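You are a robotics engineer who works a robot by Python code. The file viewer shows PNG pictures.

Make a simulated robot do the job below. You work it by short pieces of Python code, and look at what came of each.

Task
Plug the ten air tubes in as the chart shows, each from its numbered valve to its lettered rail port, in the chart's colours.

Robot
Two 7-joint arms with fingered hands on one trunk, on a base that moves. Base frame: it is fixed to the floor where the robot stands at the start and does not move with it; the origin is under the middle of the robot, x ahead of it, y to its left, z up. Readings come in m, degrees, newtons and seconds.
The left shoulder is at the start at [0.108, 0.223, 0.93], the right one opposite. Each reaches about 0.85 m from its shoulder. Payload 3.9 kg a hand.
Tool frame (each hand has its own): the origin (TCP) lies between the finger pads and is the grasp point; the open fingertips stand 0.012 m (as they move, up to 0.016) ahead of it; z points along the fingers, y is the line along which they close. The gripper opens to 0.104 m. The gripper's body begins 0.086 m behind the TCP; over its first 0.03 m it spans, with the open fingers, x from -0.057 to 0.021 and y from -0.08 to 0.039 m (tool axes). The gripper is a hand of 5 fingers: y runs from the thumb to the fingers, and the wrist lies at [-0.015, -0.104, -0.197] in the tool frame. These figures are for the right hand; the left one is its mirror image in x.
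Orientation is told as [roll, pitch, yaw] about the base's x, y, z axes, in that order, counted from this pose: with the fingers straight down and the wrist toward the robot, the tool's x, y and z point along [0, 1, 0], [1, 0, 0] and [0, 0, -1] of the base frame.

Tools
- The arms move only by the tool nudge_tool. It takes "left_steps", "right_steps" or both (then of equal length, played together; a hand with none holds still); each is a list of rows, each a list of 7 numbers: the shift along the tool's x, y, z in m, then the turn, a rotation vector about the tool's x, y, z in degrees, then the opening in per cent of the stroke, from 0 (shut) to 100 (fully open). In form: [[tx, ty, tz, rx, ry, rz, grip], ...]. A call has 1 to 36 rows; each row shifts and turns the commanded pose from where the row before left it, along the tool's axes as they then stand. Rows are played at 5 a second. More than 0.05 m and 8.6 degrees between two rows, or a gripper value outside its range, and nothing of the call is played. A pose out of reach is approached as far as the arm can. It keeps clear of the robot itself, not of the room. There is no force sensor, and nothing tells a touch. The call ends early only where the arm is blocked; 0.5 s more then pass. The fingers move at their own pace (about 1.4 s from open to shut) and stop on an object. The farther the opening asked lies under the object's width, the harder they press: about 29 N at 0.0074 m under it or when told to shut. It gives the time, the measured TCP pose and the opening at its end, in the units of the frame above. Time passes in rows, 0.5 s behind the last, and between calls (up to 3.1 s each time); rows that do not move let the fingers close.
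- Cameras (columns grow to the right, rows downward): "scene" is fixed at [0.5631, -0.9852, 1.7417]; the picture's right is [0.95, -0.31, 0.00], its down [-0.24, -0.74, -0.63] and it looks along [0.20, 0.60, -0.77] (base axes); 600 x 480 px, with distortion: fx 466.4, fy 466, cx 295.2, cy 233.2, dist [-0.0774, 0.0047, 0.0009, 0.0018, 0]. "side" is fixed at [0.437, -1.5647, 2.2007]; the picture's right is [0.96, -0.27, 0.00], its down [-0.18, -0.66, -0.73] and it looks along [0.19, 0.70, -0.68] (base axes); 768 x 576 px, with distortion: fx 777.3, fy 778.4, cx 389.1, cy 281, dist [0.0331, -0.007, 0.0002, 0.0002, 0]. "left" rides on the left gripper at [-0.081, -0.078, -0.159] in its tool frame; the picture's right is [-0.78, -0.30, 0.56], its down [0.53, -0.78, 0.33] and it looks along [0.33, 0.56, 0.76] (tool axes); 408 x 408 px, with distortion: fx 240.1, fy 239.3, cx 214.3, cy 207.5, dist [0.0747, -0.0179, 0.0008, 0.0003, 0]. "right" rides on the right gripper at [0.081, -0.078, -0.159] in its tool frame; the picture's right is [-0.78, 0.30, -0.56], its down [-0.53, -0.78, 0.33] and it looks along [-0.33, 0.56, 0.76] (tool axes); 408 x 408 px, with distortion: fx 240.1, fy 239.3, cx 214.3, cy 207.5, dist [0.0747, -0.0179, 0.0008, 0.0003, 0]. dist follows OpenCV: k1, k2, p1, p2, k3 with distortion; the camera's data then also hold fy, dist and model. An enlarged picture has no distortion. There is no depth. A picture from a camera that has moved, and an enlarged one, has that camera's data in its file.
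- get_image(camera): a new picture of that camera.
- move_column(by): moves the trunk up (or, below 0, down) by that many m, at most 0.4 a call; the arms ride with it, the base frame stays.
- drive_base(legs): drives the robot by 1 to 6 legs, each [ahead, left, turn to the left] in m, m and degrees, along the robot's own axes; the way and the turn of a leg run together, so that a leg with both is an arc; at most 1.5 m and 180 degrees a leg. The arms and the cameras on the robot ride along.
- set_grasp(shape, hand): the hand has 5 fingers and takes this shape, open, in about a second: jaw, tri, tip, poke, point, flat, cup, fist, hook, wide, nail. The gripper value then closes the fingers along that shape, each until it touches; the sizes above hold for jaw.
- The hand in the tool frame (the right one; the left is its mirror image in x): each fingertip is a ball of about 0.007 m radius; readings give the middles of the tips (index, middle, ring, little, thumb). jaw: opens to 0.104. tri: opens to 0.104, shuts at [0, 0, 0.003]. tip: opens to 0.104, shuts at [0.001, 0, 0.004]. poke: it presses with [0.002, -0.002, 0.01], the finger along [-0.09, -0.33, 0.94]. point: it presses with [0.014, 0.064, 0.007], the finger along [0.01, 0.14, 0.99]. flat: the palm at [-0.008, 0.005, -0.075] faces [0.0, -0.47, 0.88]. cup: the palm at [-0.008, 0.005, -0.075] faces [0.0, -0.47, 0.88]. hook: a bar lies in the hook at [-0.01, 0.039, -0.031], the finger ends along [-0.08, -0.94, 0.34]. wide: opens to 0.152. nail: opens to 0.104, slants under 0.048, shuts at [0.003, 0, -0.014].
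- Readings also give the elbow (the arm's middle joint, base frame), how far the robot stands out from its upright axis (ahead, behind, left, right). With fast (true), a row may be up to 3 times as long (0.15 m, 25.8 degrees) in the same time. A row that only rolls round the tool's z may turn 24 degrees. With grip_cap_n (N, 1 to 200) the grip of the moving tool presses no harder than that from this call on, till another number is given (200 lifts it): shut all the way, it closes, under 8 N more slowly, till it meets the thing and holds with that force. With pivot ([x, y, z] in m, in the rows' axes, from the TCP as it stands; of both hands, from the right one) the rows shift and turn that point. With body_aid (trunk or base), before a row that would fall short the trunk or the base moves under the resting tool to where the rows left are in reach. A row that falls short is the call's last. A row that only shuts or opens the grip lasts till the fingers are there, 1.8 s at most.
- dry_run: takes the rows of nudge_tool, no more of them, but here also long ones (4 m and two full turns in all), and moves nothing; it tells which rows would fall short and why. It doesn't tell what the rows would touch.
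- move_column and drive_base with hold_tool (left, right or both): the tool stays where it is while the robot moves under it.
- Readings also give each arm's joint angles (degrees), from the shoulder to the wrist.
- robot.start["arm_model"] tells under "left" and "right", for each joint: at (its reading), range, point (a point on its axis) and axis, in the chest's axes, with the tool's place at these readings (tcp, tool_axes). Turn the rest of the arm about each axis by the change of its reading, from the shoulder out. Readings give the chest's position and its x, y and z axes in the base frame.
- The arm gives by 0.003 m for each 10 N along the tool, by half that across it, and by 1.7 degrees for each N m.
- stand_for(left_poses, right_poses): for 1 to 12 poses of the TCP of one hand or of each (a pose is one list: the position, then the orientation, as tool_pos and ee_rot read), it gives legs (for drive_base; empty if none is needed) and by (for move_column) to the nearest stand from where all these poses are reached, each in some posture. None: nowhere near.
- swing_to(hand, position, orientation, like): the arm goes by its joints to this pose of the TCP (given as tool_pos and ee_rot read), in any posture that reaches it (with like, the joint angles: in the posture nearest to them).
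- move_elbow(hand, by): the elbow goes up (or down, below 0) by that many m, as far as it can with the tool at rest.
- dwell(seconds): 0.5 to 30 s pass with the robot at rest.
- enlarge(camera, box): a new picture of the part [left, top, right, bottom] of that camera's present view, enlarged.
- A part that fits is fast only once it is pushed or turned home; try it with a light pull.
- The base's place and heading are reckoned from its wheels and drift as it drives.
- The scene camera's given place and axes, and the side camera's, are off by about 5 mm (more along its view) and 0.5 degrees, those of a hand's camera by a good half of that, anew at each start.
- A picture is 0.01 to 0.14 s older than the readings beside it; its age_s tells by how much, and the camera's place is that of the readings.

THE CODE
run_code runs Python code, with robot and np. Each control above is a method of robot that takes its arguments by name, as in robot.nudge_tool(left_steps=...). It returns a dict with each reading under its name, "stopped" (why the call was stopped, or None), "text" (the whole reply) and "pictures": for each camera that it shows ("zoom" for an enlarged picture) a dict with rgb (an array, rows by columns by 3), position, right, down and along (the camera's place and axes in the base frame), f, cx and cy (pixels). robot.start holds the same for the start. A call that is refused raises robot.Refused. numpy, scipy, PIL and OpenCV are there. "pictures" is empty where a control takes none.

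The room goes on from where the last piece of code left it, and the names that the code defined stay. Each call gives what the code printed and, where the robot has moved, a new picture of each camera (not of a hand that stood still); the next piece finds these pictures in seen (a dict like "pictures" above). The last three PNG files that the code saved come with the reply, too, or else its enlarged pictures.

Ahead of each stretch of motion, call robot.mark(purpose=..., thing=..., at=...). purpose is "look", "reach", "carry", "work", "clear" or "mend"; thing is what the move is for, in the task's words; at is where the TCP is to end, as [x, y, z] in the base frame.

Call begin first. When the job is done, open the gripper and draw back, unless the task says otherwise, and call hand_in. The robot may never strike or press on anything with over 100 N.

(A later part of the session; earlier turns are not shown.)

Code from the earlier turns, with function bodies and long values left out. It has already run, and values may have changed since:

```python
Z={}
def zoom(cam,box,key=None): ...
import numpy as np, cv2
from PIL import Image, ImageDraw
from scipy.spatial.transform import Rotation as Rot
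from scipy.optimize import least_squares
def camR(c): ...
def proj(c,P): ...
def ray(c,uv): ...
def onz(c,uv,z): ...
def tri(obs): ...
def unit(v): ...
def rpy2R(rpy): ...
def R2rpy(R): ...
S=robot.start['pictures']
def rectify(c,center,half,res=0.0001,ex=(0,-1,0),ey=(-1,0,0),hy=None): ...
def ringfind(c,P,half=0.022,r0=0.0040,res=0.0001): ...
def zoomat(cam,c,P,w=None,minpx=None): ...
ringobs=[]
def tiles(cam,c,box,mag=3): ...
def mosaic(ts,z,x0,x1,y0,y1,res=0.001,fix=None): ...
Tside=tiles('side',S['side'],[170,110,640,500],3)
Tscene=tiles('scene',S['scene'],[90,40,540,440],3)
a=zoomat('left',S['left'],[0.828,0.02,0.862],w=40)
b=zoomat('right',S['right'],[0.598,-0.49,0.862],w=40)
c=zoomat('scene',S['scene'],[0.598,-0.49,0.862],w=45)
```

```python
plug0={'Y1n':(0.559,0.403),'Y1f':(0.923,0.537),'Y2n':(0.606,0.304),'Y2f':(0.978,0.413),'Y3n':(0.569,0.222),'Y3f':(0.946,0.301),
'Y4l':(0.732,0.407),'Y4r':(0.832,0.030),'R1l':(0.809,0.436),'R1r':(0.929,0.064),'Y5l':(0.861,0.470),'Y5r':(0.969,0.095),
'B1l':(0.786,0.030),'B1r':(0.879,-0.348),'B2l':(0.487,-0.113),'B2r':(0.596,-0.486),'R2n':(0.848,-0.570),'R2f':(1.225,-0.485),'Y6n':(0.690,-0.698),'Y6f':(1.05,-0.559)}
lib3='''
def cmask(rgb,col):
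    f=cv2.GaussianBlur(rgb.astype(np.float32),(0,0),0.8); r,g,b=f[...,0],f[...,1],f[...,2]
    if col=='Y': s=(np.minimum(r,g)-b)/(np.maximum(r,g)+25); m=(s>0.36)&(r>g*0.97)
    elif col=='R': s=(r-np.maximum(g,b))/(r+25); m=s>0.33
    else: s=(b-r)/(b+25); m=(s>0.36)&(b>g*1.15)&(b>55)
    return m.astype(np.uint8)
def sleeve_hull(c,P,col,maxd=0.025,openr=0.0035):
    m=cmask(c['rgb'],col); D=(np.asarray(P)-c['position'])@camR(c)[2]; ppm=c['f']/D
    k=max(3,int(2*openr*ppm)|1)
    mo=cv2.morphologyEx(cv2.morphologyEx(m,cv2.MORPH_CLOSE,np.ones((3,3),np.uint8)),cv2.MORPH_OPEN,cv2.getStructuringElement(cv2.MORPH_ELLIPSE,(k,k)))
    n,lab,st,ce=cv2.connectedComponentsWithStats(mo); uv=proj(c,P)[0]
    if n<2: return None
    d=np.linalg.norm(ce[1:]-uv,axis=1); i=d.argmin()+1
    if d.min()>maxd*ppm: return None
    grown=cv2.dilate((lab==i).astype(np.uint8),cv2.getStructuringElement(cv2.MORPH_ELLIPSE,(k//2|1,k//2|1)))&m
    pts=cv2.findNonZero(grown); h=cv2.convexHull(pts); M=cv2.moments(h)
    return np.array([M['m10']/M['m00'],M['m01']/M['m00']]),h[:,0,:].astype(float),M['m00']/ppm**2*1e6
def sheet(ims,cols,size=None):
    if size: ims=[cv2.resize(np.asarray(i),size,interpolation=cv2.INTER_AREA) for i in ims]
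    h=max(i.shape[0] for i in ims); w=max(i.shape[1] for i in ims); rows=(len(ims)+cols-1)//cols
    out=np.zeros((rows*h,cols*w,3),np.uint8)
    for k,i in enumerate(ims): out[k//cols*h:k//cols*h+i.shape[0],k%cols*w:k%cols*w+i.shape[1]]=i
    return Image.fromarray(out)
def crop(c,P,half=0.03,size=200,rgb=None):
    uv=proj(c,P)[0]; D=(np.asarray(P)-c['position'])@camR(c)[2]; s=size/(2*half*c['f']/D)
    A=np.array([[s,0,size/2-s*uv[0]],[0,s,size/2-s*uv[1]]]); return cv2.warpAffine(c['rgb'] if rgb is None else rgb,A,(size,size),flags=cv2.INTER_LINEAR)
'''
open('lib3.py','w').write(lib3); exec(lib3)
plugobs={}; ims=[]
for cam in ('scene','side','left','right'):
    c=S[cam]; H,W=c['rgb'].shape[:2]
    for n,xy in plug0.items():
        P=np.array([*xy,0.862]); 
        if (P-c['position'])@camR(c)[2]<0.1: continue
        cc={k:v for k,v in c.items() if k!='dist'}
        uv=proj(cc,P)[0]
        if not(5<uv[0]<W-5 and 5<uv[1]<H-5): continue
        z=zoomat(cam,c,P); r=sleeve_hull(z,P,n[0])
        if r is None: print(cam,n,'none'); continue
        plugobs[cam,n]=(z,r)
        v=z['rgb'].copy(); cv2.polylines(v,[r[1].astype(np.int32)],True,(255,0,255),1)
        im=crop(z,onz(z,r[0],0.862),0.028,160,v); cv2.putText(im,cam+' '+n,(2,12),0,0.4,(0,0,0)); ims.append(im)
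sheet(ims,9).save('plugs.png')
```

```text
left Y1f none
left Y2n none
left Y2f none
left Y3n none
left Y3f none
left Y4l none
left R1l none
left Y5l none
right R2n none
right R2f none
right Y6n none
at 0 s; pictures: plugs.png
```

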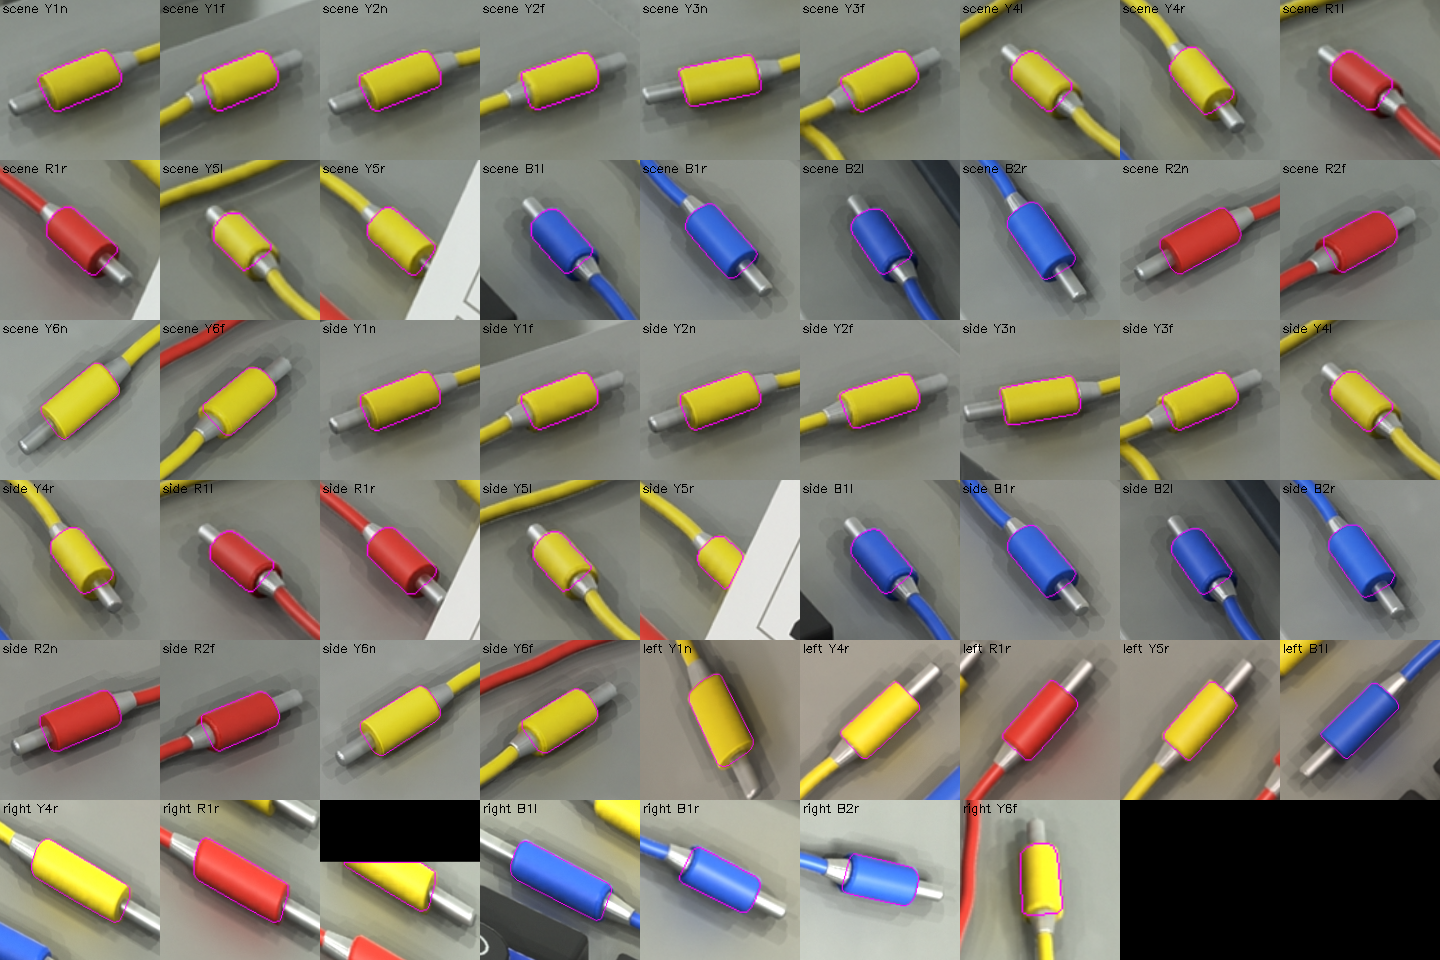

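```python
lib4='''
ANG=np.linspace(0,2*np.pi,24,endpoint=False); NA=np.c_[np.cos(ANG),np.sin(ANG)]
CA=np.linspace(0,2*np.pi,32,endpoint=False)
def circle(C,d,r):
    a=unit(np.cross(d,[0.13,0.31,0.94]) if abs(d[2])<0.8 else np.cross(d,[1,0.1,0.05])); b=np.cross(d,a)
    return C+r*(np.cos(CA)[:,None]*a+np.sin(CA)[:,None]*b)
def sleeve_pts(C,d,r=0.007,L=0.024,ch=0.0006):
    return np.vstack([circle(C+d*(L/2-ch),d,r),circle(C-d*(L/2-ch),d,r),circle(C+d*L/2,d,r-ch),circle(C-d*L/2,d,r-ch)])
def fixcam(c,q):
    # q: shift and turn in the camera's own axes
    R=camR(c); o=dict(c); o['position']=np.asarray(c['position'])+R.T@q[:3]
    R2=(R.T@Rot.from_rotvec(q[3:]).as_matrix()).T; o['right'],o['down'],o['along']=R2; return o
def supp_res(c,hull,C,d,r=0.007,L=0.024):
    m=(proj(c,sleeve_pts(C,d,r,L))@NA.T).max(0); o=(hull@NA.T).max(0)+0.4
    return (m-o)*((C-c['position'])@camR(c)[2])/c['f']
def board_ports(b):
    x,y,yaw,pitch,gap,sh,zv,zr=b; u=np.array([np.cos(yaw),np.sin(yaw),0]); v=np.array([-np.sin(yaw),np.cos(yaw),0]); o={}
    for i in range(10):
        o[str(i+1)]=np.array([x,y,zv])-v*pitch*i; o['ABCDEFGHJK'[i]]=np.array([x,y,zr])-v*(pitch*i+sh)-u*gap
    return o
def rayres(c,Q0,c0,P):
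    # Q0 is a point on the observed ray of the uncorrected camera c0
    q=camR(c0)@(Q0-c0['position']); p=camR(c)@(P-c['position']); return (p[:2]/p[2]-q[:2]/q[2])*p[2]
'''
open('lib4.py','w').write(lib4); exec(lib4)
names=list(plug0); cams=['scene','side','left','right']
def dir0(n):
    o=[m for m in names if m[:2]==n[:2] and m!=n][0]; d=np.array(plug0[n])-plug0[o]; return np.arctan2(d[1],d[0])
bad={('side','Y5r'),('right','Y5r'),('scene','Y5r')}
def unpack(x):
    return {c:x[6*i:6*i+6] for i,c in enumerate(cams)},x[24:32],x[32],x[33],x[34],x[35:].reshape(-1,3)
def res(x):
    q,b,zp,r,L,pl=unpack(x); po=board_ports(b); out=[]
    for c in cams:
        s=(0.005,0.5) if c in('scene','side') else (0.0028,0.28)
        out+= [q[c][:3]/s[0]*1.7,q[c][3:]/np.radians(s[1])*1.7]
    fc={c:fixcam(S[c],q[c]) for c in cams}
    for cam,n,Q,s in ringobs:
        if s>0.75: out.append(rayres(fc[cam],Q,S[cam],po[n])/0.00015)
    for (cam,n),(z,h) in plugobs.items():
        if (cam,n) in bad: continue
        p=pl[names.index(n)]
        out.append(supp_res(fixcam(z,q[cam]),h[1],np.array([p[0],p[1],zp]),np.array([np.cos(p[2]),np.sin(p[2]),0]),r,L)/0.0010)
    return np.concatenate(out)
x0=np.r_[np.zeros(24),0.6675,0.0555,np.radians(16),0.038,0.15,0,0.929,0.906,0.862,0.007,0.024,np.array([[*plug0[n],dir0(n)] for n in names]).ravel()]
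sol=least_squares(res,x0,loss='soft_l1',x_scale=0.01,max_nfev=25)
Q0,B0,zp,rs,Ls,PL=unpack(sol.x)
for c in cams: print(c,Q0[c][:3]*1000,np.degrees(Q0[c][3:]))
print(B0,np.degrees(B0[2]),zp,rs,Ls,np.sqrt(np.mean(sol.fun**2)))
for n,p in zip(names,PL): print(n,p[:2],np.degrees(p[2]).round(1))
cov=np.linalg.inv(sol.jac.T@sol.jac); print(np.sqrt(np.diag(cov))[24:35]*1000)
```

```text
scene [-3.3333  0.6552 -3.4789] [0.0397 0.266  0.279 ]
side [1.0195 1.2786 1.4581] [ 0.0038 -0.0289 -0.054 ]
left [-6.1076 -2.6141 -3.6045] [-0.0448 -0.2058 -0.1526]
right [-4.1806 -6.1069  0.6402] [ 0.1083 -0.1134 -0.1479]
[0.6725 0.0618 0.2834 0.0382 0.1551 0.0004 0.9261 0.9039] 16.237954770282187 0.8601222284469057 0.006597934654845932 0.025124355140487536 1.1332851645451276
Y1n [0.5596 0.4018] -159.8
Y1f [0.922 0.537] 20.2
Y2n [0.6051 0.3029] -163.7
Y2f [0.9762 0.4128] 16.3
Y3n [0.5681 0.2223] -168.2
Y3f [0.9449 0.3005] 11.8
Y4l [0.7313 0.4062] 104.9
Y4r [0.8319 0.0298] -75.1
R1l [0.8082 0.4355] 107.9
R1r [0.9283 0.0639] -72.1
Y5l [0.8603 0.4697] 106.1
Y5r [0.9696 0.0923] -73.9
B1l [0.7864 0.0267] 103.8
B1r [ 0.879 -0.348] -76.2
B2l [ 0.4874 -0.1131] 106.3
B2r [ 0.5956 -0.4843] -73.7
R2n [ 0.8468 -0.5698] -167.3
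R2f [ 1.2252 -0.4906] 12.7
Y6n [ 0.6902 -0.6972] -158.9
Y6f [ 1.0503 -0.5588] 21.1
[3.2524 4.6055 2.1351 0.1395 0.5475 0.193  3.3387 3.3928 3.5316 0.0703 0.1891]
at 0 s; pictures: none, as the robot has not moved
```

```python
robot.mark(purpose='reach',thing='plugs of the yellow tube for valve 1 and port C',at=[0.7313,0.4062,0.861])
r=robot.set_grasp(shape='tip',hand='left')
r=robot.set_grasp(shape='tip',hand='right')
print(r['text'])
a=zoom('side',[150,150,290,255],'hs')
b=zoom('scene',[30,70,190,198],'hc')
c=zoom('side',[190,55,320,153],'hl')
Image.fromarray(a['rgb']).save('a.png');Image.fromarray(b['rgb']).save('b.png');Image.fromarray(c['rgb']).save('c.png')
```

```text
t: 1.8
left_tool_pos: [0.59, 0.0854, 1.1362]
left_ee_rot: [0.2, 0.1, -0.1]
left_opening: 0.1039
left_shape: tip
left_fingertips: [[-0.0005, 0.058, 0.002], [0.0088, -0.0043, -0.0471], [0.0245, -0.0066, -0.0547], [0.0376, -0.0079, -0.0612], [0.0006, -0.0601, 0.0025]]
left_joint angles: [141.0, 11.0, -54.5, 59.6, 65.4, -115.5, 41.0]
left_elbow: [0.3822, 0.2681, 1.1044]
right_tool_pos: [0.4591, -0.3444, 1.1956]
right_ee_rot: [0.0, 0.1, 0.0]
right_opening: 0.1033
right_shape: tip
right_fingertips: [[0.0002, 0.058, 0.0027], [-0.0085, -0.0027, -0.0436], [-0.0248, -0.0083, -0.0496], [-0.0357, -0.0093, -0.0549], [-0.0002, -0.0586, 0.0015]]
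right_joint angles: [18.0, 141.4, 40.2, 68.9, -51.1, 93.4, -165.7]
right_elbow: [0.1342, -0.4173, 1.1904]
trunk travel left (down, up): [-0.075, 0.316]
robot x, y, heading: [-0.0002, -0.0028, -0.1]
stands out: [0.658, 0.452, 0.349, 0.496]
chest position: [0.0731, -0.0009, 0.9429]
chest axes: [[0.9376, 0.0004, -0.3478], [0.0, 1.0, 0.0011], [0.3478, -0.0011, 0.9376]]
at 2 s; pictures: scene, side, a.png, b.png, c.png
```

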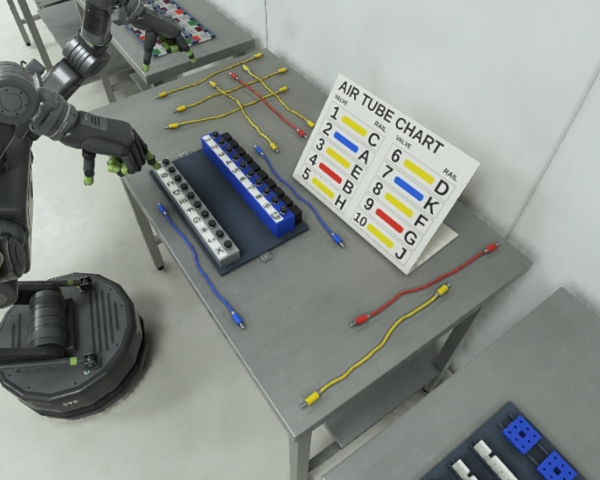

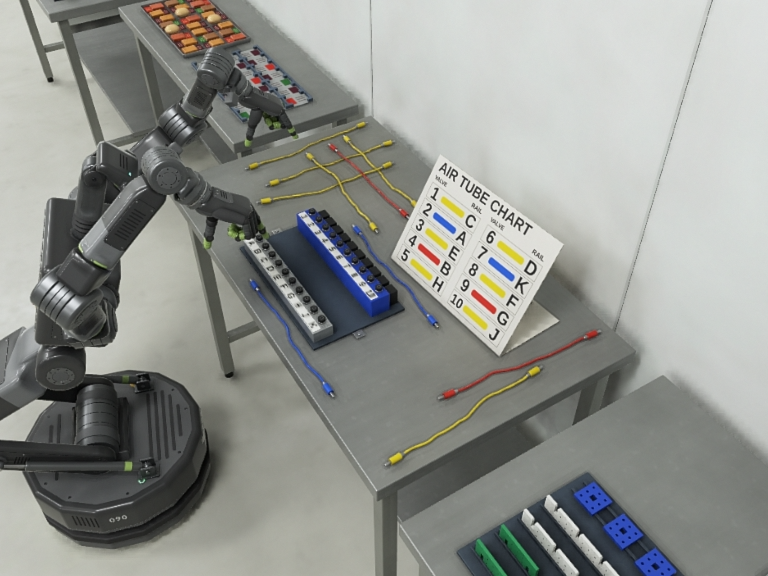

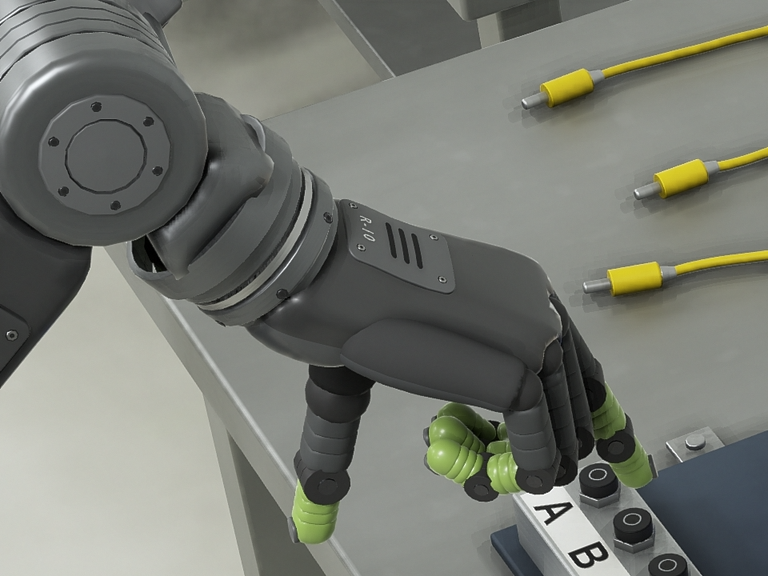

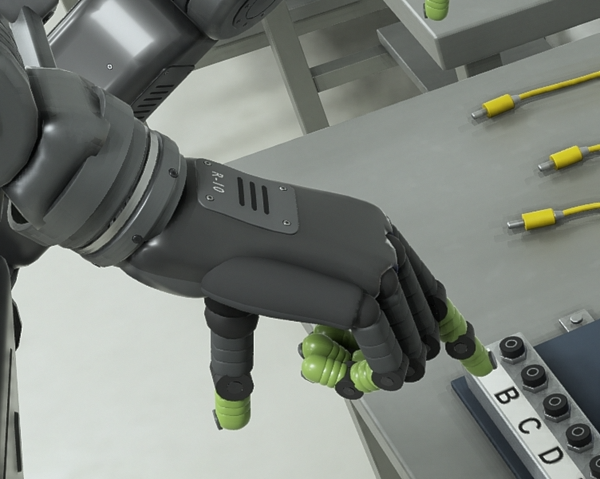

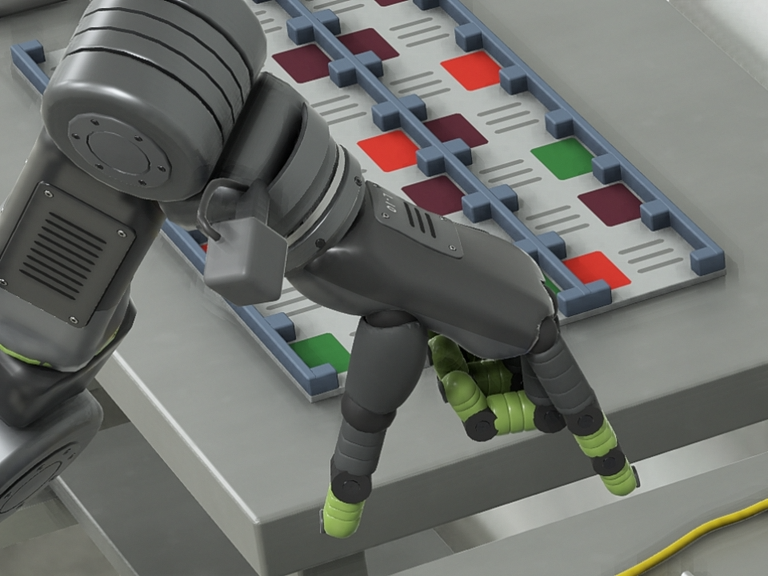

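```python
lib5='''
AM=robot.start['arm_model']
def _rot(a,t):
    K=np.array([[0,-a[2],a[1]],[a[2],0,-a[0]],[-a[1],a[0],0]]); return np.eye(3)+np.sin(t)*K+(1-np.cos(t))*K@K
class Arm:
    def __init__(s,h):
        m=AM[h]; s.h=h; s.at=np.array(m['at']); s.rng=np.array(m['range']); s.pt=np.array(m['point']); s.ax=np.array([unit(a) for a in m['axis']])
        s.tcp=np.array(m['tcp']); U,_,Vt=np.linalg.svd(np.array(m['tool_axes']).T); s.Rt=U@Vt
    def fk(s,q,full=False):
        R=np.eye(3); t=np.zeros(3); ps=[];axs=[]
        for i in range(7):
            ps.append(R@s.pt[i]+t); axs.append(R@s.ax[i]); Ri=_rot(s.ax[i],np.radians(q[i]-s.at[i]))
            t=t+R@(s.pt[i]-Ri@s.pt[i]); R=R@Ri
        p=R@s.tcp+t
        return (p,R@s.Rt,np.array(ps),np.array(axs)) if full else (p,R@s.Rt)
    def ik(s,p,R,q0,it=60,null=None):
        q=np.array(q0,float)
        for k in range(it):
            pp,RR,ps,ax=s.fk(q,True); e=np.r_[p-pp,0.3*Rot.from_matrix(R@RR.T).as_rotvec()]
            n=np.linalg.norm(e)
            if n<2e-4 and (null is None or k>it//2): break
            J=np.vstack([np.cross(ax,pp-ps).T,0.3*ax.T]); act=np.ones(7)
            for _ in range(3):
                Ja=J*act; Jp=Ja.T@np.linalg.inv(Ja@Ja.T+1e-4*np.eye(6)); dq=Jp@e*min(1,0.15/max(n,1e-9))
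                if null is not None and k<it*0.7: dq=dq+(np.eye(7)-Jp@Ja)@(null(q)*act)
                qn=q+np.degrees(dq); v=((qn<s.rng[:,0])&(dq<0))|((qn>s.rng[:,1])&(dq>0))
                if not (v&(act>0)).any(): break
                act[v]=0
            q=np.clip(qn,s.rng[:,0],s.rng[:,1])
        return q,n
ARM={h:Arm(h) for h in('left','right')}
def chest(r): 
    U,_,Vt=np.linalg.svd(np.array(r['chest axes']).T); return np.array(r['chest position']),U@Vt
def handR(h,d,y,th):
    d=unit(d); y=unit(np.asarray(y)-d*(d@np.asarray(y))); e=np.cross(y,d); t=np.radians(th if h=='right' else -th)
    return np.c_[-np.sin(t)*d+np.cos(t)*e,y,np.cos(t)*d+np.sin(t)*e]
def hv(a): return np.array([np.cos(np.radians(a)),np.sin(np.radians(a)),0])
DOWN=np.array([0,0,-1.]); UP=-DOWN
def insR(h,yaw,th): return handR(h,DOWN,hv(yaw),th)
def pickR(h,ang,th,roll=0):
    # roll>0 lifts the thumb side
    y=hv(ang+(90 if (h=='right')==(th>0) else -90)); y=y*np.cos(np.radians(roll))+DOWN*np.sin(np.radians(roll))
    return handR(h,hv(ang),y,th)
'''
open('lib5.py','w').write(lib5); exec(lib5)
cp,cR=chest(r)
for h in ARM:
    p,R,ps,ax=ARM[h].fk(r[h+'_joint angles'],True); print(cp+cR@p,R2rpy(cR@R),cp+cR@ps[3],cp+cR@ps[1],cp+cR@ps[5])
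    print(np.linalg.norm(ps[3]-ps[1]),np.linalg.norm(ps[5]-ps[3]),np.linalg.norm(ps[5]-ps[1]))
    print('zero',ARM[h].fk([0,0,0,0,0,0,0],True))
TY=16.24
po=board_ports(B0)
def pose(p,R): return [float(v) for v in np.r_[p,R2rpy(R)]]
Lp=[pose([0.7313,0.4062,0.861],pickR('left',104.9,43)),pose(po['C']+[0,0,0.015],insR('left',TY+90,43))]
Rp=[pose([0.8319,0.0298,0.861],pickR('right',-75,43)),pose(po['1']+[0,0,0.015],insR('right',TY+35,43))]
print(Lp,Rp)
print(robot.stand_for(left_poses=Lp,right_poses=Rp)['text'])
print(robot.stand_for(left_poses=Lp[1:],right_poses=Rp[1:])['text'])
print(robot.stand_for(left_poses=Lp[:1],right_poses=Rp[:1])['text'])
```

```text
[0.588  0.0871 1.1395] [ 0.0548 -0.0076  0.0275] [0.3811 0.2697 1.1062] [0.1081 0.2232 0.9299] [0.4835 0.1019 1.3368]
0.32830426440072996 0.3030289423444972 0.5667886313078215
zero (array([ 0.0046,  0.2081, -0.8508]), array([[ 0.0003,  0.8003, -0.5996],
       [ 1.    , -0.001 , -0.0007],
       [-0.0012, -0.5996, -0.8003]]), array([[ 0.0374,  0.1546, -0.0002],
       [ 0.0374,  0.2241, -0.0002],
       [ 0.0377,  0.224 , -0.0986],
       [ 0.0584,  0.2237, -0.3279],
       [ 0.0387,  0.2237, -0.4246],
       [ 0.0392,  0.2235, -0.6303],
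       [ 0.0394,  0.2233, -0.6853]]), array([[-0.0004, -1.    ,  0.0011],
       [ 1.    , -0.0004,  0.0028],
       [-0.0028,  0.0012,  1.    ],
       [-0.0005, -1.    ,  0.0012],
       [-0.0028,  0.0011,  1.    ],
       [-0.0004, -1.    ,  0.0012],
       [-0.0028,  0.0011,  1.    ]]))
[ 0.4558 -0.343   1.1981] [ 0.0298  0.0383 -0.0158] [ 0.1335 -0.4172  1.1932] [ 0.1081 -0.2229  0.9299] [ 0.3514 -0.3581  1.3953]
0.32822255871245304 0.30306260323362366 0.5423155259710938
zero (array([ 0.0043, -0.2079, -0.8503]), array([[ 0.0001,  0.8003, -0.5996],
       [ 1.    , -0.0006, -0.0007],
       [-0.0009, -0.5996, -0.8003]]), array([[ 0.0373, -0.1525,  0.0001],
       [ 0.0373, -0.222 ,  0.0002],
       [ 0.0375, -0.2221, -0.0981],
       [ 0.0581, -0.2224, -0.3274],
       [ 0.0384, -0.2224, -0.4242],
       [ 0.0389, -0.2226, -0.6298],
       [ 0.0391, -0.2227, -0.6849]]), array([[-0.0004, -1.    ,  0.0011],
       [-1.    ,  0.0004, -0.0027],
       [ 0.0027, -0.001 , -1.    ],
       [-0.0002, -1.    ,  0.001 ],
       [ 0.0028, -0.0011, -1.    ],
       [-0.0001, -1.    ,  0.001 ],
       [ 0.0028, -0.001 , -1.    ]]))
[[0.7313, 0.4062, 0.861, 47.00000000000001, 1.2722218725854067e-14, 14.900000000000007], [0.5451200367942899, -0.05531596844329463, 0.9188981213090341, -43.0, 0.0, 106.24000000000001]] [[0.8319, 0.0298, 0.861, -47.0, 0.0, 14.999999999999996], [0.6725161435508359, 0.06184827969137933, 0.9411288980668059, 43.0, 1.2722218725854067e-14, 51.23999999999998]]
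legs: [[0.3, -0.075, 0.0]]
by: 0.2
legs: [[0.225, -0.075, 0.0]]
by: 0.1
legs: [[0.15, 0.0, 0.0], [0.0, 0.0, 15.0]]
by: 0.0
at 2 s; pictures: scene, side
```

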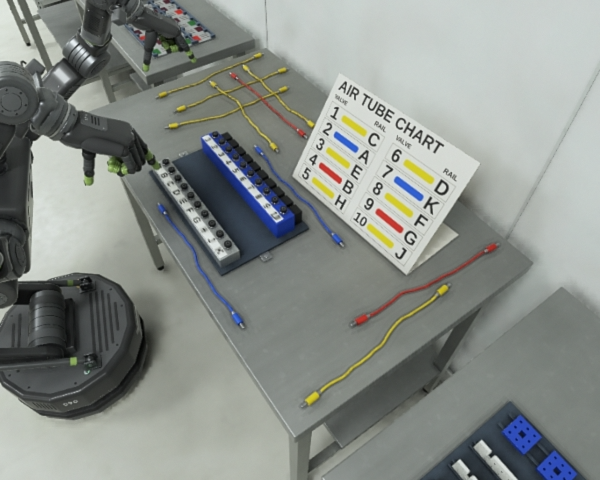

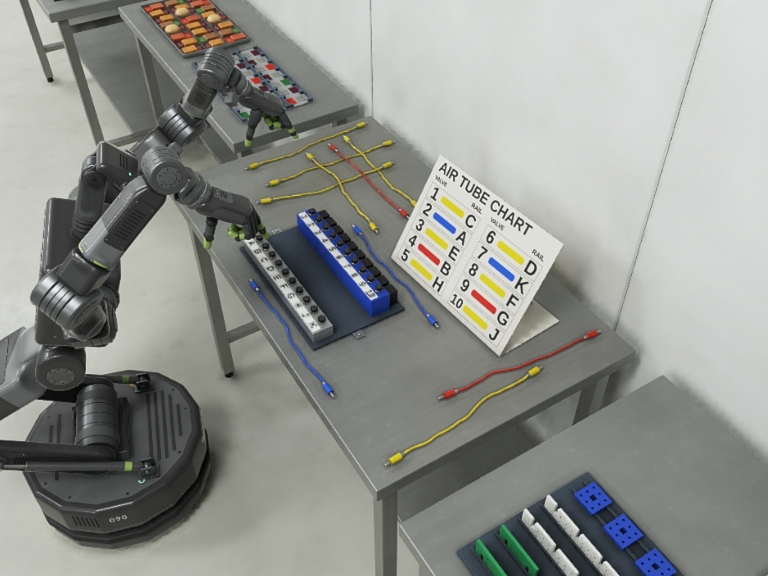

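```python
lib6='''
def Ry(t):
    c,s=np.cos(t),np.sin(t); o=np.zeros(np.shape(t)+(3,3)); o[...,0,0]=c;o[...,0,2]=s;o[...,2,0]=-s;o[...,2,2]=c;o[...,1,1]=1; return o
def Rz(t):
    c,s=np.cos(t),np.sin(t); o=np.zeros(np.shape(t)+(3,3)); o[...,0,0]=c;o[...,0,1]=-s;o[...,1,0]=s;o[...,1,1]=c;o[...,2,2]=1; return o
def Rx(t):
    c,s=np.cos(t),np.sin(t); o=np.zeros(np.shape(t)+(3,3)); o[...,1,1]=c;o[...,1,2]=-s;o[...,2,1]=s;o[...,2,2]=c;o[...,0,0]=1; return o
RT0=np.array([[0,0.8,-0.6],[1,0,0],[0,-0.6,-0.8]]); UA=np.array([0.02,0,-0.3277]); FA=np.array([-0.02,0,-0.3024])
RNG=np.array(AM['left']['range']); MIR=np.diag([1,-1,1.]); MX=np.diag([-1,1,1.])
WR=np.array([0.0155,-0.104,-0.1985])   # wrist in the left tool frame
PSI=np.radians(np.arange(-180,180,5.))
def aik(h,p,R,psi=PSI):
    """p,R in the chest frame -> q (n,7), elbow (n,3), wrist, swivel, margin"""
    if h=='right': p=MIR@p; R=MIR@R@MX
    sh=np.array([0.0374,0.223,0]); w=p+R@WR; v=w-sh; D=np.linalg.norm(v); a,b=np.linalg.norm(UA),np.linalg.norm(FA)
    if D>a+b-0.002 or D<0.2: return None
    q4=np.arccos((D*D-a*a-b*b)/(2*a*b))+np.arctan2(0.02,0.3277)+np.arctan2(0.02,0.3024)
    v0=UA+Ry(-q4)@FA; n0=v0/np.linalg.norm(v0); e0=unit(UA-n0*(UA@n0)); n=v/D
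    r1=np.array([0,0,-1.])-n*(-n[2]); r1/=np.linalg.norm(r1); r2=np.cross(r1,n)*-1
    e=np.cos(psi)[:,None]*r1+np.sin(psi)[:,None]*r2
    M=np.stack([np.broadcast_to(n,e.shape),e,np.cross(n,e)],-1)@np.stack([n0,e0,np.cross(n0,e0)],-1).T
    el=sh+M@UA; Wm=np.swapaxes(M@Ry(-q4),1,2)@R@RT0.T
    # M=Ry(-q1)Rx(q2)Rz(q3); Wm=Rz(q5)Ry(-q6)Rz(q7)
    q2=np.arcsin(np.clip(-M[:,1,2],-1,1)); q1=-np.arctan2(M[:,0,2],M[:,2,2]); q3=np.arctan2(M[:,1,0],M[:,1,1])
    q6=-np.arccos(np.clip(Wm[:,2,2],-1,1)); q5=np.arctan2(Wm[:,1,2],Wm[:,0,2]); q7=np.arctan2(Wm[:,2,1],-Wm[:,2,0])
    out=[]
    for s1 in (0,1):
        for s2 in (0,1):
            A=[q1+np.pi,np.pi-q2,q3+np.pi] if s1 else [q1,q2,q3]; B=[q5+np.pi,-q6,q7+np.pi] if s2 else [q5,q6,q7]
            out.append(np.stack(A+[np.full_like(q1,q4)]+B,1))
    q=(np.degrees(np.vstack(out))+180)%360-180; el=np.tile(el,(4,1)); mg=np.minimum(q-RNG[:,0],RNG[:,1]-q).min(1)
    if h=='right': el=el@MIR; w=MIR@w
    return q,el,w,np.degrees(np.tile(psi,4)),mg
def T2B(u,v,z=0): return np.array([u*np.cos(np.radians(TY))-v*np.sin(np.radians(TY)),u*np.sin(np.radians(TY))+v*np.cos(np.radians(TY)),z])
def B2T(P): return np.asarray(P)@Rz(np.radians(TY))
def chest_at(u,v,head,cx,cz,pitch):
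    Rb=Rz(np.radians(TY+head)); return T2B(u,v)+Rb@np.array([cx,0,cz]),Rb@Ry(np.radians(pitch))
def wik(h,p,R,ch,psi=PSI):
    o=aik(h,ch[1].T@(np.asarray(p)-ch[0]),ch[1].T@R,psi)
    if o is None: return None
    q,el,w,ps,mg=o; return q,el@ch[1].T+ch[0],ch[1]@w+ch[0],ps,mg
'''
open('lib6.py','w').write(lib6); exec(lib6)
for h in ARM:
    q,el,w,ps,mg=wik(h,r[h+'_tool_pos'],rpy2R(r[h+'_ee_rot']),chest(r))
    i=np.abs(q-r[h+'_joint angles']).sum(1).argmin(); print(q[i],r[h+'_joint angles'],el[i],r[h+'_elbow'],ps[i])
for n,p in zip(names,PL): print(n,B2T([p[0],p[1],0])[:2],(np.degrees(p[2])-TY).round(1))
print({k:B2T(v) for k,v in po.items() if k in('1','10','A','K')})
a=zoom('side',[0,140,330,560]); Image.fromarray(a['rgb']).save('a.png')
mosaic([S['side']],0.0,-0.5,1.3,-0.9,0.9,0.002).save('b.png')
```

```text
[ 140.3178   10.5627  -53.1928   59.4354   63.9672 -116.0104   40.3789] [141.0, 11.0, -54.5, 59.6, 65.4, -115.5, 41.0] [0.3838 0.2662 1.1029] [0.3822, 0.2681, 1.1044] 80.0
[  16.8847  140.9633   41.92     68.4631  -52.3489   93.9909 -165.4405] [18.0, 141.4, 40.2, 68.9, -51.1, 93.4, -165.7] [ 0.1389 -0.4202  1.191 ] [0.1342, -0.4173, 1.1904] 65.0
Y1n [0.6496 0.2293] -176.0
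Y1f [1.0354 0.2577] 4.0
Y2n [0.6656 0.1216] -179.9
Y2f [1.0527 0.1233] 0.1
Y3n [0.6076 0.0546] -184.4
Y3f [0.9912 0.0243] -4.4
Y4l [0.8157 0.1855] 88.6
Y4r [ 0.807 -0.204] -91.4
R1l [0.8978 0.1921] 91.6
R1r [ 0.9092 -0.1983] -88.4
Y5l [0.9573 0.2104] 89.8
Y5r [ 0.9567 -0.1826] -90.2
B1l [ 0.7625 -0.1943] 87.6
B1r [ 0.7466 -0.5799] -92.4
B2l [ 0.4363 -0.2449] 90.0
B2r [ 0.4364 -0.6315] -89.9
R2n [ 0.6536 -0.7839] -183.5
R2f [ 1.0391 -0.8137] -3.5
Y6n [ 0.4677 -0.8624] -175.1
Y6f [ 0.8521 -0.8302] 4.9
{'1': array([ 0.663 , -0.1287,  0.9261]), 'A': array([ 0.5079, -0.1291,  0.9039]), '10': array([ 0.663 , -0.4726,  0.9261]), 'K': array([ 0.5079, -0.473 ,  0.9039])}
at 2 s; pictures: a.png, b.png
```

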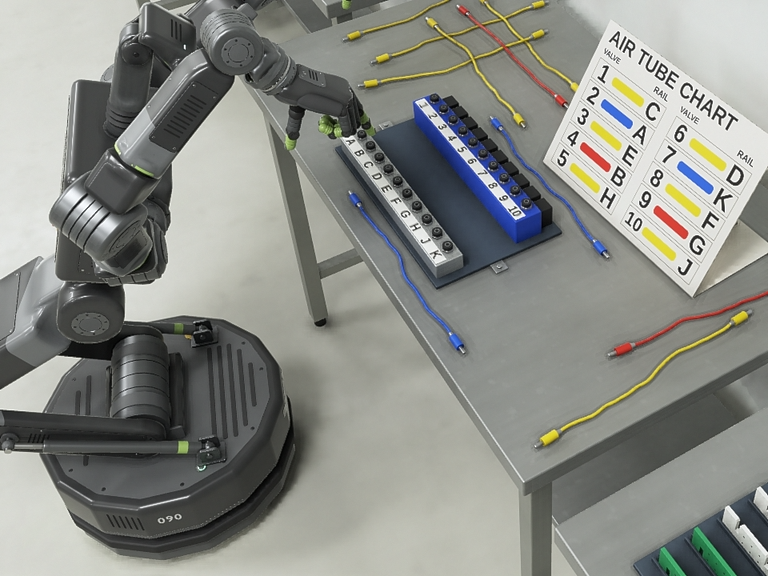

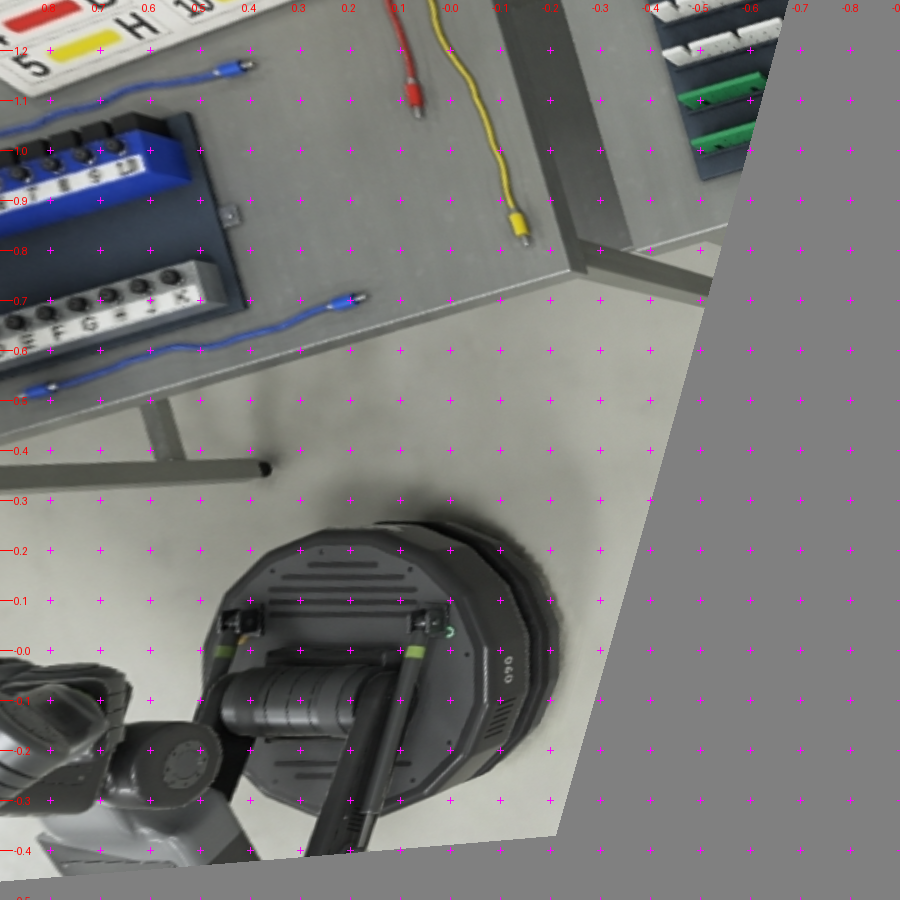

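```python
FS={c:fixcam(S[c],Q0[c]) for c in cams}
for n,a,b in (('TL',(441,155),(340,74)),('TR',(563,244),(480,162)),('BR',(501,357),(406,275)),('BL',(391,257),(293,176))):
    P,e=tri([(FS['side'],a),(FS['scene'],b)]); print(n,B2T(P),e)
for uv in ((378,492),(637,352),(371,116),(174,192)): print(B2T(onz(FS['side'],uv,0.853)))
def best(h,p,R,ch,q6sign=None,verbose=False):
    o=wik(h,p,R,ch)
    if o is None: return -9,None
    q,el,w,ps,mg=o
    elc=(el-ch[0])@ch[1]; sg=1 if h=='left' else -1
    elT=B2T(el)
    tab=np.where(elT[:,0]>0.32,el[:,2]-0.853-0.075,np.hypot(np.maximum(0.39-elT[:,0],0),np.maximum(el[:,2]-0.853,0))-0.075)
    tor=np.hypot(np.maximum(elc[:,0]-0.1,0),np.maximum(sg*elc[:,1]-0.13,0))-0.075
    q4m=(q[:,3]-10)/15
    s=np.minimum.reduce([mg/15,tab/0.04,tor/0.03,q4m])
    i=s.argmax(); return s[i],(q[i],el[i],ps[i])
for cz in (1.05,1.15,1.25):
  print('cz',cz)
  for ub in (0.1,0.2):
    for head in (0,20,40):
        row=[]
        for dv in (-0.3,-0.2,-0.1,0,0.1,0.2):
            ch=chest_at(ub,-0.3+dv,head,0.06,cz,15)
            sl=best('left',T2B(0.508,-0.3,0.92),insR('left',TY+95,42),ch)[0]; sr=best('right',T2B(0.663,-0.3,0.94),insR('right',TY+35,42),ch)[0]
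            row.append('%4.1f/%4.1f'%(sl,sr))
        print(ub,head,' '.join(row))
```

```text
TL [ 0.9414 -0.3139  1.1071] [0.0004 0.0004]
TR [ 0.9651 -0.7394  1.1174] [0.0004 0.0004]
BR [ 0.8293 -0.743   0.8353] [0.0018 0.0018]
BL [ 0.7677 -0.3598  0.8861] [0. 0.]
[ 0.4004 -0.9058  0.853 ]
[ 1.0958 -0.9047  0.853 ]
[1.0968 0.297  0.853 ]
[0.4045 0.2382 0.853 ]
cz 1.05
0.1 0 -9.0/ 0.8 -0.1/ 2.1  0.9/ 3.1  0.6/ 3.0 -0.3/ 2.6 -1.4/ 2.4
0.1 20  0.4/ 3.1  0.9/ 3.0  0.6/ 2.5 -0.4/ 2.3 -1.5/ 2.5 -3.1/ 2.1
0.1 40  1.5/ 2.6  0.8/ 1.9 -0.3/ 1.6 -1.4/ 1.6 -2.5/ 1.9 -9.0/ 1.5
0.2 0 -9.0/ 1.2 -9.0/ 2.4  0.2/ 2.3  0.1/ 1.9 -0.7/ 1.9 -1.7/ 2.3
0.2 20 -9.0/ 2.7 -0.1/ 1.7  0.3/ 1.1 -0.7/ 0.8 -1.7/ 1.1 -2.5/ 1.7
0.2 40  0.2/ 1.4  0.7/ 0.6 -0.3/ 0.2 -1.4/ 0.3 -2.4/ 0.9 -2.5/ 0.7
cz 1.15
0.1 0 -9.0/ 0.8  0.1/ 2.0  1.0/ 3.1  0.3/ 3.5 -0.4/ 3.3 -1.4/ 3.0
0.1 20  0.6/ 3.0  1.1/ 3.1  0.3/ 2.5 -0.5/ 2.3 -1.4/ 2.5 -3.0/ 2.9
0.1 40  1.4/ 2.7  0.5/ 1.9 -0.3/ 1.6 -1.1/ 1.7 -2.1/ 2.1 -9.0/ 2.0
0.2 0 -9.0/ 1.2 -9.0/ 2.4  0.4/ 2.3 -0.2/ 1.9 -0.9/ 1.9 -1.7/ 2.4
0.2 20 -9.0/ 2.7  0.1/ 1.7 -0.1/ 1.1 -0.9/ 0.9 -1.7/ 1.1 -2.4/ 1.8
0.2 40  0.4/ 1.5  0.3/ 0.7 -0.6/ 0.3 -1.4/ 0.4 -1.7/ 0.9 -2.5/ 1.5
cz 1.25
0.1 0  0.3/ 0.6  0.7/ 1.9  0.8/ 2.9  0.2/ 3.8 -0.4/ 3.8 -1.3/ 3.4
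0.1 20  1.2/ 2.9  0.9/ 3.5  0.3/ 3.0 -0.4/ 2.8 -1.0/ 3.0 -9.0/ 3.3
0.1 40  1.3/ 3.1  0.7/ 2.4  0.2/ 2.1 -0.7/ 2.1 -1.9/ 2.6 -9.0/ 2.5
0.2 0 -0.4/ 1.2  0.1/ 2.3  0.2/ 2.7 -0.2/ 2.4 -0.8/ 2.4 -1.4/ 2.8
0.2 20  0.2/ 3.0  0.7/ 2.2 -0.2/ 1.6 -0.8/ 1.4 -1.4/ 1.6 -2.3/ 2.2
0.2 40  1.0/ 1.9  0.5/ 1.2 -0.4/ 0.8 -0.9/ 0.9 -1.4/ 1.4 -2.5/ 2.1
at 2 s; pictures: none, as the robot has not moved
```

```python
robot.mark(purpose='reach',thing='yellow tube for valve 10 and port J',at=[0.6902,-0.6972,0.861])
r=robot.move_column(by=0.28,hold_tool='both')
print(r['text'])
```

```text
t: 6.6
left_tool_pos: [0.5905, 0.0853, 1.1358]
left_ee_rot: [0.2, 0.1, -0.1]
left_opening: 0.1039
left_shape: tip
left_fingertips: [[-0.0005, 0.058, 0.002], [0.0088, -0.0043, -0.0471], [0.0245, -0.0066, -0.0547], [0.0376, -0.0079, -0.0612], [0.0006, -0.0601, 0.0025]]
left_joint angles: [88.3, 23.2, -69.1, 83.1, 54.5, -88.7, 53.6]
left_elbow: [0.3172, 0.3369, 1.238]
right_tool_pos: [0.458, -0.345, 1.1955]
right_ee_rot: [0.0, 0.2, 0.0]
right_opening: 0.104
right_shape: tip
right_fingertips: [[-0.0001, 0.058, 0.0022], [-0.0093, -0.004, -0.0467], [-0.0245, -0.0071, -0.0548], [-0.0373, -0.0077, -0.0612], [0.0, -0.0596, 0.0017]]
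right_joint angles: [-13.2, 127.1, 19.1, 109.1, -76.2, 48.8, -143.6]
right_elbow: [0.0799, -0.4806, 1.4336]
trunk travel left (down, up): [-0.355, 0.036]
robot x, y, heading: [-0.0002, -0.0028, -0.1]
stands out: [0.659, 0.332, 0.41, 0.562]
chest position: [-0.0267, -0.0013, 1.2383]
chest axes: [[1.0, 0.0, -0.0079], [0.0, 1.0, 0.0011], [0.0079, -0.0011, 1.0]]
at 7 s; pictures: scene, side
```

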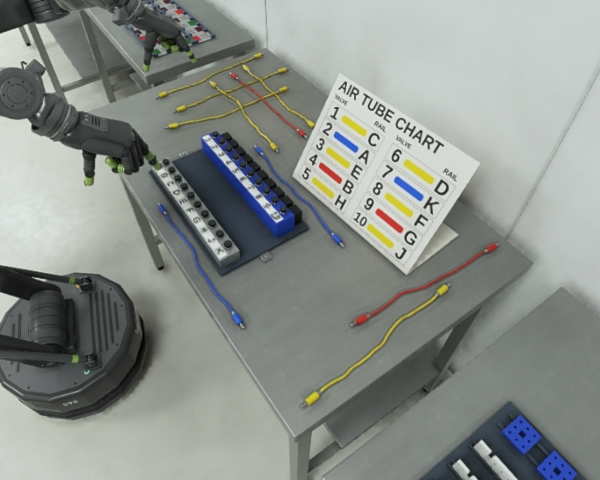

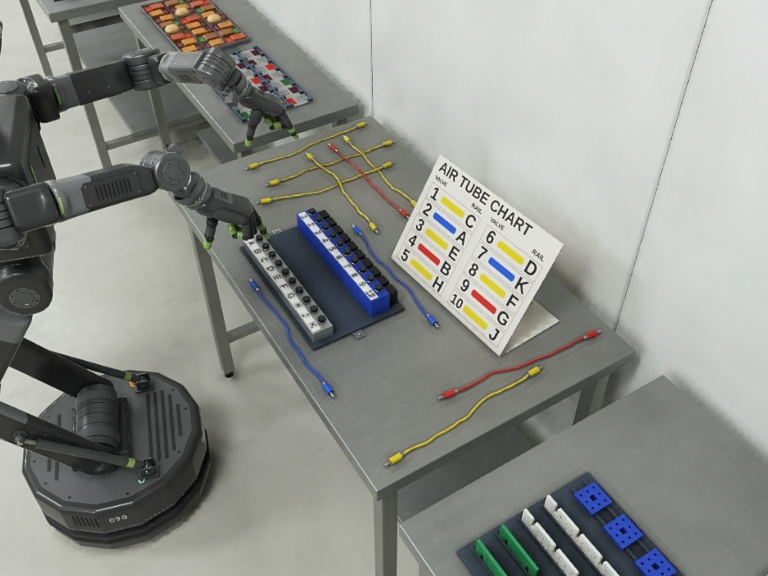

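```python
CH=lambda u,v,head: chest_at(u,v,head,-0.027,1.238,0.4)
for thr,yr in ((45,-90),(58,-90),(58,-75),(50,-50)):
  print('right',thr,yr)
  for ub in (0.08,0.16,0.24):
    for head in (0,-15,-30,-45):
        row=[]
        for dv in (-0.1,0,0.1,0.2,0.3,0.4):
            ch=CH(ub,-0.3+dv,head)
            sl=best('left',T2B(0.663,-0.3,0.94),insR('left',TY-35,45),ch)[0]; sr=best('right',T2B(0.508,-0.3,0.92),insR('right',TY+yr,thr),ch)[0]
            row.append('%4.1f/%4.1f'%(sl,sr))
        print(ub,'%3d'%head,' '.join(row))
```

```text
right 45 -90
0.08   0  2.2/-0.0  2.3/ 0.6  1.6/ 0.9 -9.0/ 0.9 -9.0/ 1.3 -9.0/ 1.4
0.08 -15  3.6/-0.6  3.9/ 0.2  3.5/ 0.9  2.5/ 1.1 -9.0/ 1.8 -9.0/ 2.1
0.08 -30  3.6/-1.3  3.9/-0.0  4.2/ 0.7  4.1/ 1.3  2.9/ 1.8 -9.0/ 2.5
0.08 -45  3.1/-1.8  3.2/-0.6  3.3/ 0.3  3.7/ 1.2  4.3/ 1.9  2.9/ 2.5
0.16   0  3.8/-0.3  3.6/ 0.3  2.8/ 0.8  1.7/ 0.8  0.2/ 0.4 -9.0/ 0.5
0.16 -15  3.6/-0.7  3.5/-0.0  3.8/ 0.6  3.2/ 1.0  2.0/ 1.0 -9.0/ 1.1
0.16 -30  2.8/-0.8  2.7/-0.3  2.9/ 0.4  3.5/ 1.0  3.5/ 1.6  2.2/ 1.8
0.16 -45  2.4/-1.2  2.0/-0.1  2.1/ 0.4  2.6/ 1.1  3.4/ 2.0  3.7/ 2.6
0.24   0  3.2/-0.7  3.1/-0.0  3.3/ 0.5  2.2/ 0.2  1.0/-0.2 -0.8/-0.1
0.24 -15  2.4/-1.0  2.3/-0.4  2.6/ 0.2  3.3/ 0.6  2.3/ 0.2  1.0/ 0.4
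0.24 -30  1.7/-1.2  1.6/-0.6  1.8/ 0.1  2.4/ 1.0  3.4/ 0.7  2.4/ 1.0
0.24 -45  1.4/-1.0  1.0/-0.7  1.1/ 0.0  1.6/ 1.2  2.5/ 1.3  3.7/ 1.6
right 58 -90
0.08   0  2.2/-0.0  2.3/ 0.3  1.6/ 0.6 -9.0/ 1.6 -9.0/ 1.3 -9.0/ 1.4
0.08 -15  3.6/-0.5  3.9/ 0.3  3.5/ 0.7  2.5/ 1.6 -9.0/ 2.0 -9.0/ 2.1
0.08 -30  3.6/-1.1  3.9/ 0.1  4.2/ 0.9  4.1/ 1.7  2.9/ 2.4 -9.0/ 2.8
0.08 -45  3.1/-1.6  3.2/-0.4  3.3/ 0.6  3.7/ 1.4  4.3/ 2.0  2.9/ 2.4
0.16   0  3.8/-0.5  3.6/-0.0  2.8/ 0.7  1.7/ 1.0  0.2/ 0.6 -9.0/ 0.7
0.16 -15  3.6/-0.5  3.5/-0.3  3.8/ 0.5  3.2/ 1.4  2.0/ 1.1 -9.0/ 1.2
0.16 -30  2.8/-0.7  2.7/-0.2  2.9/ 0.6  3.5/ 1.7  3.5/ 1.7  2.2/ 1.9
0.16 -45  2.4/-1.1  2.0/ 0.1  2.1/ 0.8  2.6/ 1.8  3.4/ 2.3  3.7/ 2.6
0.24   0  3.2/-0.9  3.1/-0.5  3.3/ 0.7  2.2/ 0.5  1.0/ 0.1 -0.8/ 0.2
0.24 -15  2.4/-1.2  2.3/-0.7  2.6/ 0.8  3.3/ 0.8  2.3/ 0.4  1.0/ 0.6
0.24 -30  1.7/-1.1  1.6/-0.8  1.8/ 0.9  2.4/ 1.1  3.4/ 0.9  2.4/ 1.1
0.24 -45  1.4/-0.9  1.0/-0.4  1.1/ 0.6  1.6/ 1.4  2.5/ 1.3  3.7/ 1.7
right 58 -75
0.08   0  2.2/ 0.4  2.3/ 0.7  1.6/ 1.7 -9.0/ 1.2 -9.0/ 1.1 -9.0/ 1.4
0.08 -15  3.6/ 0.2  3.9/ 1.0  3.5/ 1.7  2.5/ 1.8 -9.0/ 1.7 -9.0/ 2.0
0.08 -30  3.6/-0.3  3.9/ 0.8  4.2/ 1.7  4.1/ 2.4  2.9/ 2.4 -9.0/ 2.8
0.08 -45  3.1/-0.8  3.2/ 0.3  3.3/ 1.1  3.7/ 2.0  4.3/ 2.5  2.9/ 2.9
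0.16   0  3.8/-0.3  3.6/ 0.4  2.8/ 1.2  1.7/ 0.6  0.2/ 0.4 -9.0/ 0.8
0.16 -15  3.6/-0.1  3.5/ 0.4  3.8/ 1.5  3.2/ 1.0  2.0/ 0.9 -9.0/ 1.3
0.16 -30  2.8/-0.0  2.7/ 0.7  2.9/ 1.7  3.5/ 1.5  3.5/ 1.5  2.2/ 1.9
0.16 -45  2.4/-0.4  2.0/ 0.7  2.1/ 1.7  2.6/ 2.0  3.4/ 2.1  3.7/ 2.6
0.24   0  3.2/-0.8  3.1/ 0.4  3.3/ 0.8  2.2/ 0.2  1.0/ 0.0 -0.8/ 0.4
0.24 -15  2.4/-0.7  2.3/ 0.3  2.6/ 1.0  3.3/ 0.4  2.3/ 0.3  1.0/ 0.7
0.24 -30  1.7/-0.5  1.6/ 0.2  1.8/ 1.2  2.4/ 0.7  3.4/ 0.7  2.4/ 1.2
0.24 -45  1.4/-0.2  1.0/ 0.5  1.1/ 1.4  1.6/ 1.1  2.5/ 1.2  3.7/ 1.8
right 50 -50
0.08   0  2.2/ 1.4  2.3/ 1.8  1.6/ 1.2 -9.0/ 0.9 -9.0/ 1.2 -9.0/ 1.8
0.08 -15  3.6/ 1.1  3.9/ 2.0  3.5/ 1.8  2.5/ 1.6 -9.0/ 1.8 -9.0/ 2.4
0.08 -30  3.6/ 0.5  3.9/ 1.5  4.2/ 2.4  4.1/ 2.3  2.9/ 2.6 -9.0/ 3.3
0.08 -45  3.1/-0.0  3.2/ 0.9  3.3/ 1.8  3.7/ 2.5  4.3/ 3.1  2.9/ 3.4
0.16   0  3.8/ 0.8  3.6/ 1.2  2.8/ 0.5  1.7/ 0.2  0.2/ 0.5 -9.0/ 1.2
0.16 -15  3.6/ 1.1  3.5/ 1.5  3.8/ 0.9  3.2/ 0.7  2.0/ 1.0 -9.0/ 1.7
0.16 -30  2.8/ 0.8  2.7/ 1.9  2.9/ 1.4  3.5/ 1.3  3.5/ 1.6  2.2/ 2.3
0.16 -45  2.4/ 0.4  2.0/ 1.4  2.1/ 1.9  2.6/ 1.9  3.4/ 2.4  3.7/ 3.2
0.24   0  3.2/ 0.0  3.1/ 0.8  3.3/ 0.0  2.2/-0.3  1.0/ 0.0 -0.8/ 0.8
0.24 -15  2.4/ 0.3  2.3/ 1.0  2.6/ 0.3  3.3/ 0.0  2.3/ 0.3  1.0/ 1.1
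0.24 -30  1.7/ 0.7  1.6/ 1.2  1.8/ 0.6  2.4/ 0.5  3.4/ 0.9  2.4/ 1.6
0.24 -45  1.4/ 0.7  1.0/ 1.4  1.1/ 1.0  1.6/ 1.0  2.5/ 1.5  3.7/ 2.3
at 7 s; pictures: none, as the robot has not moved
```

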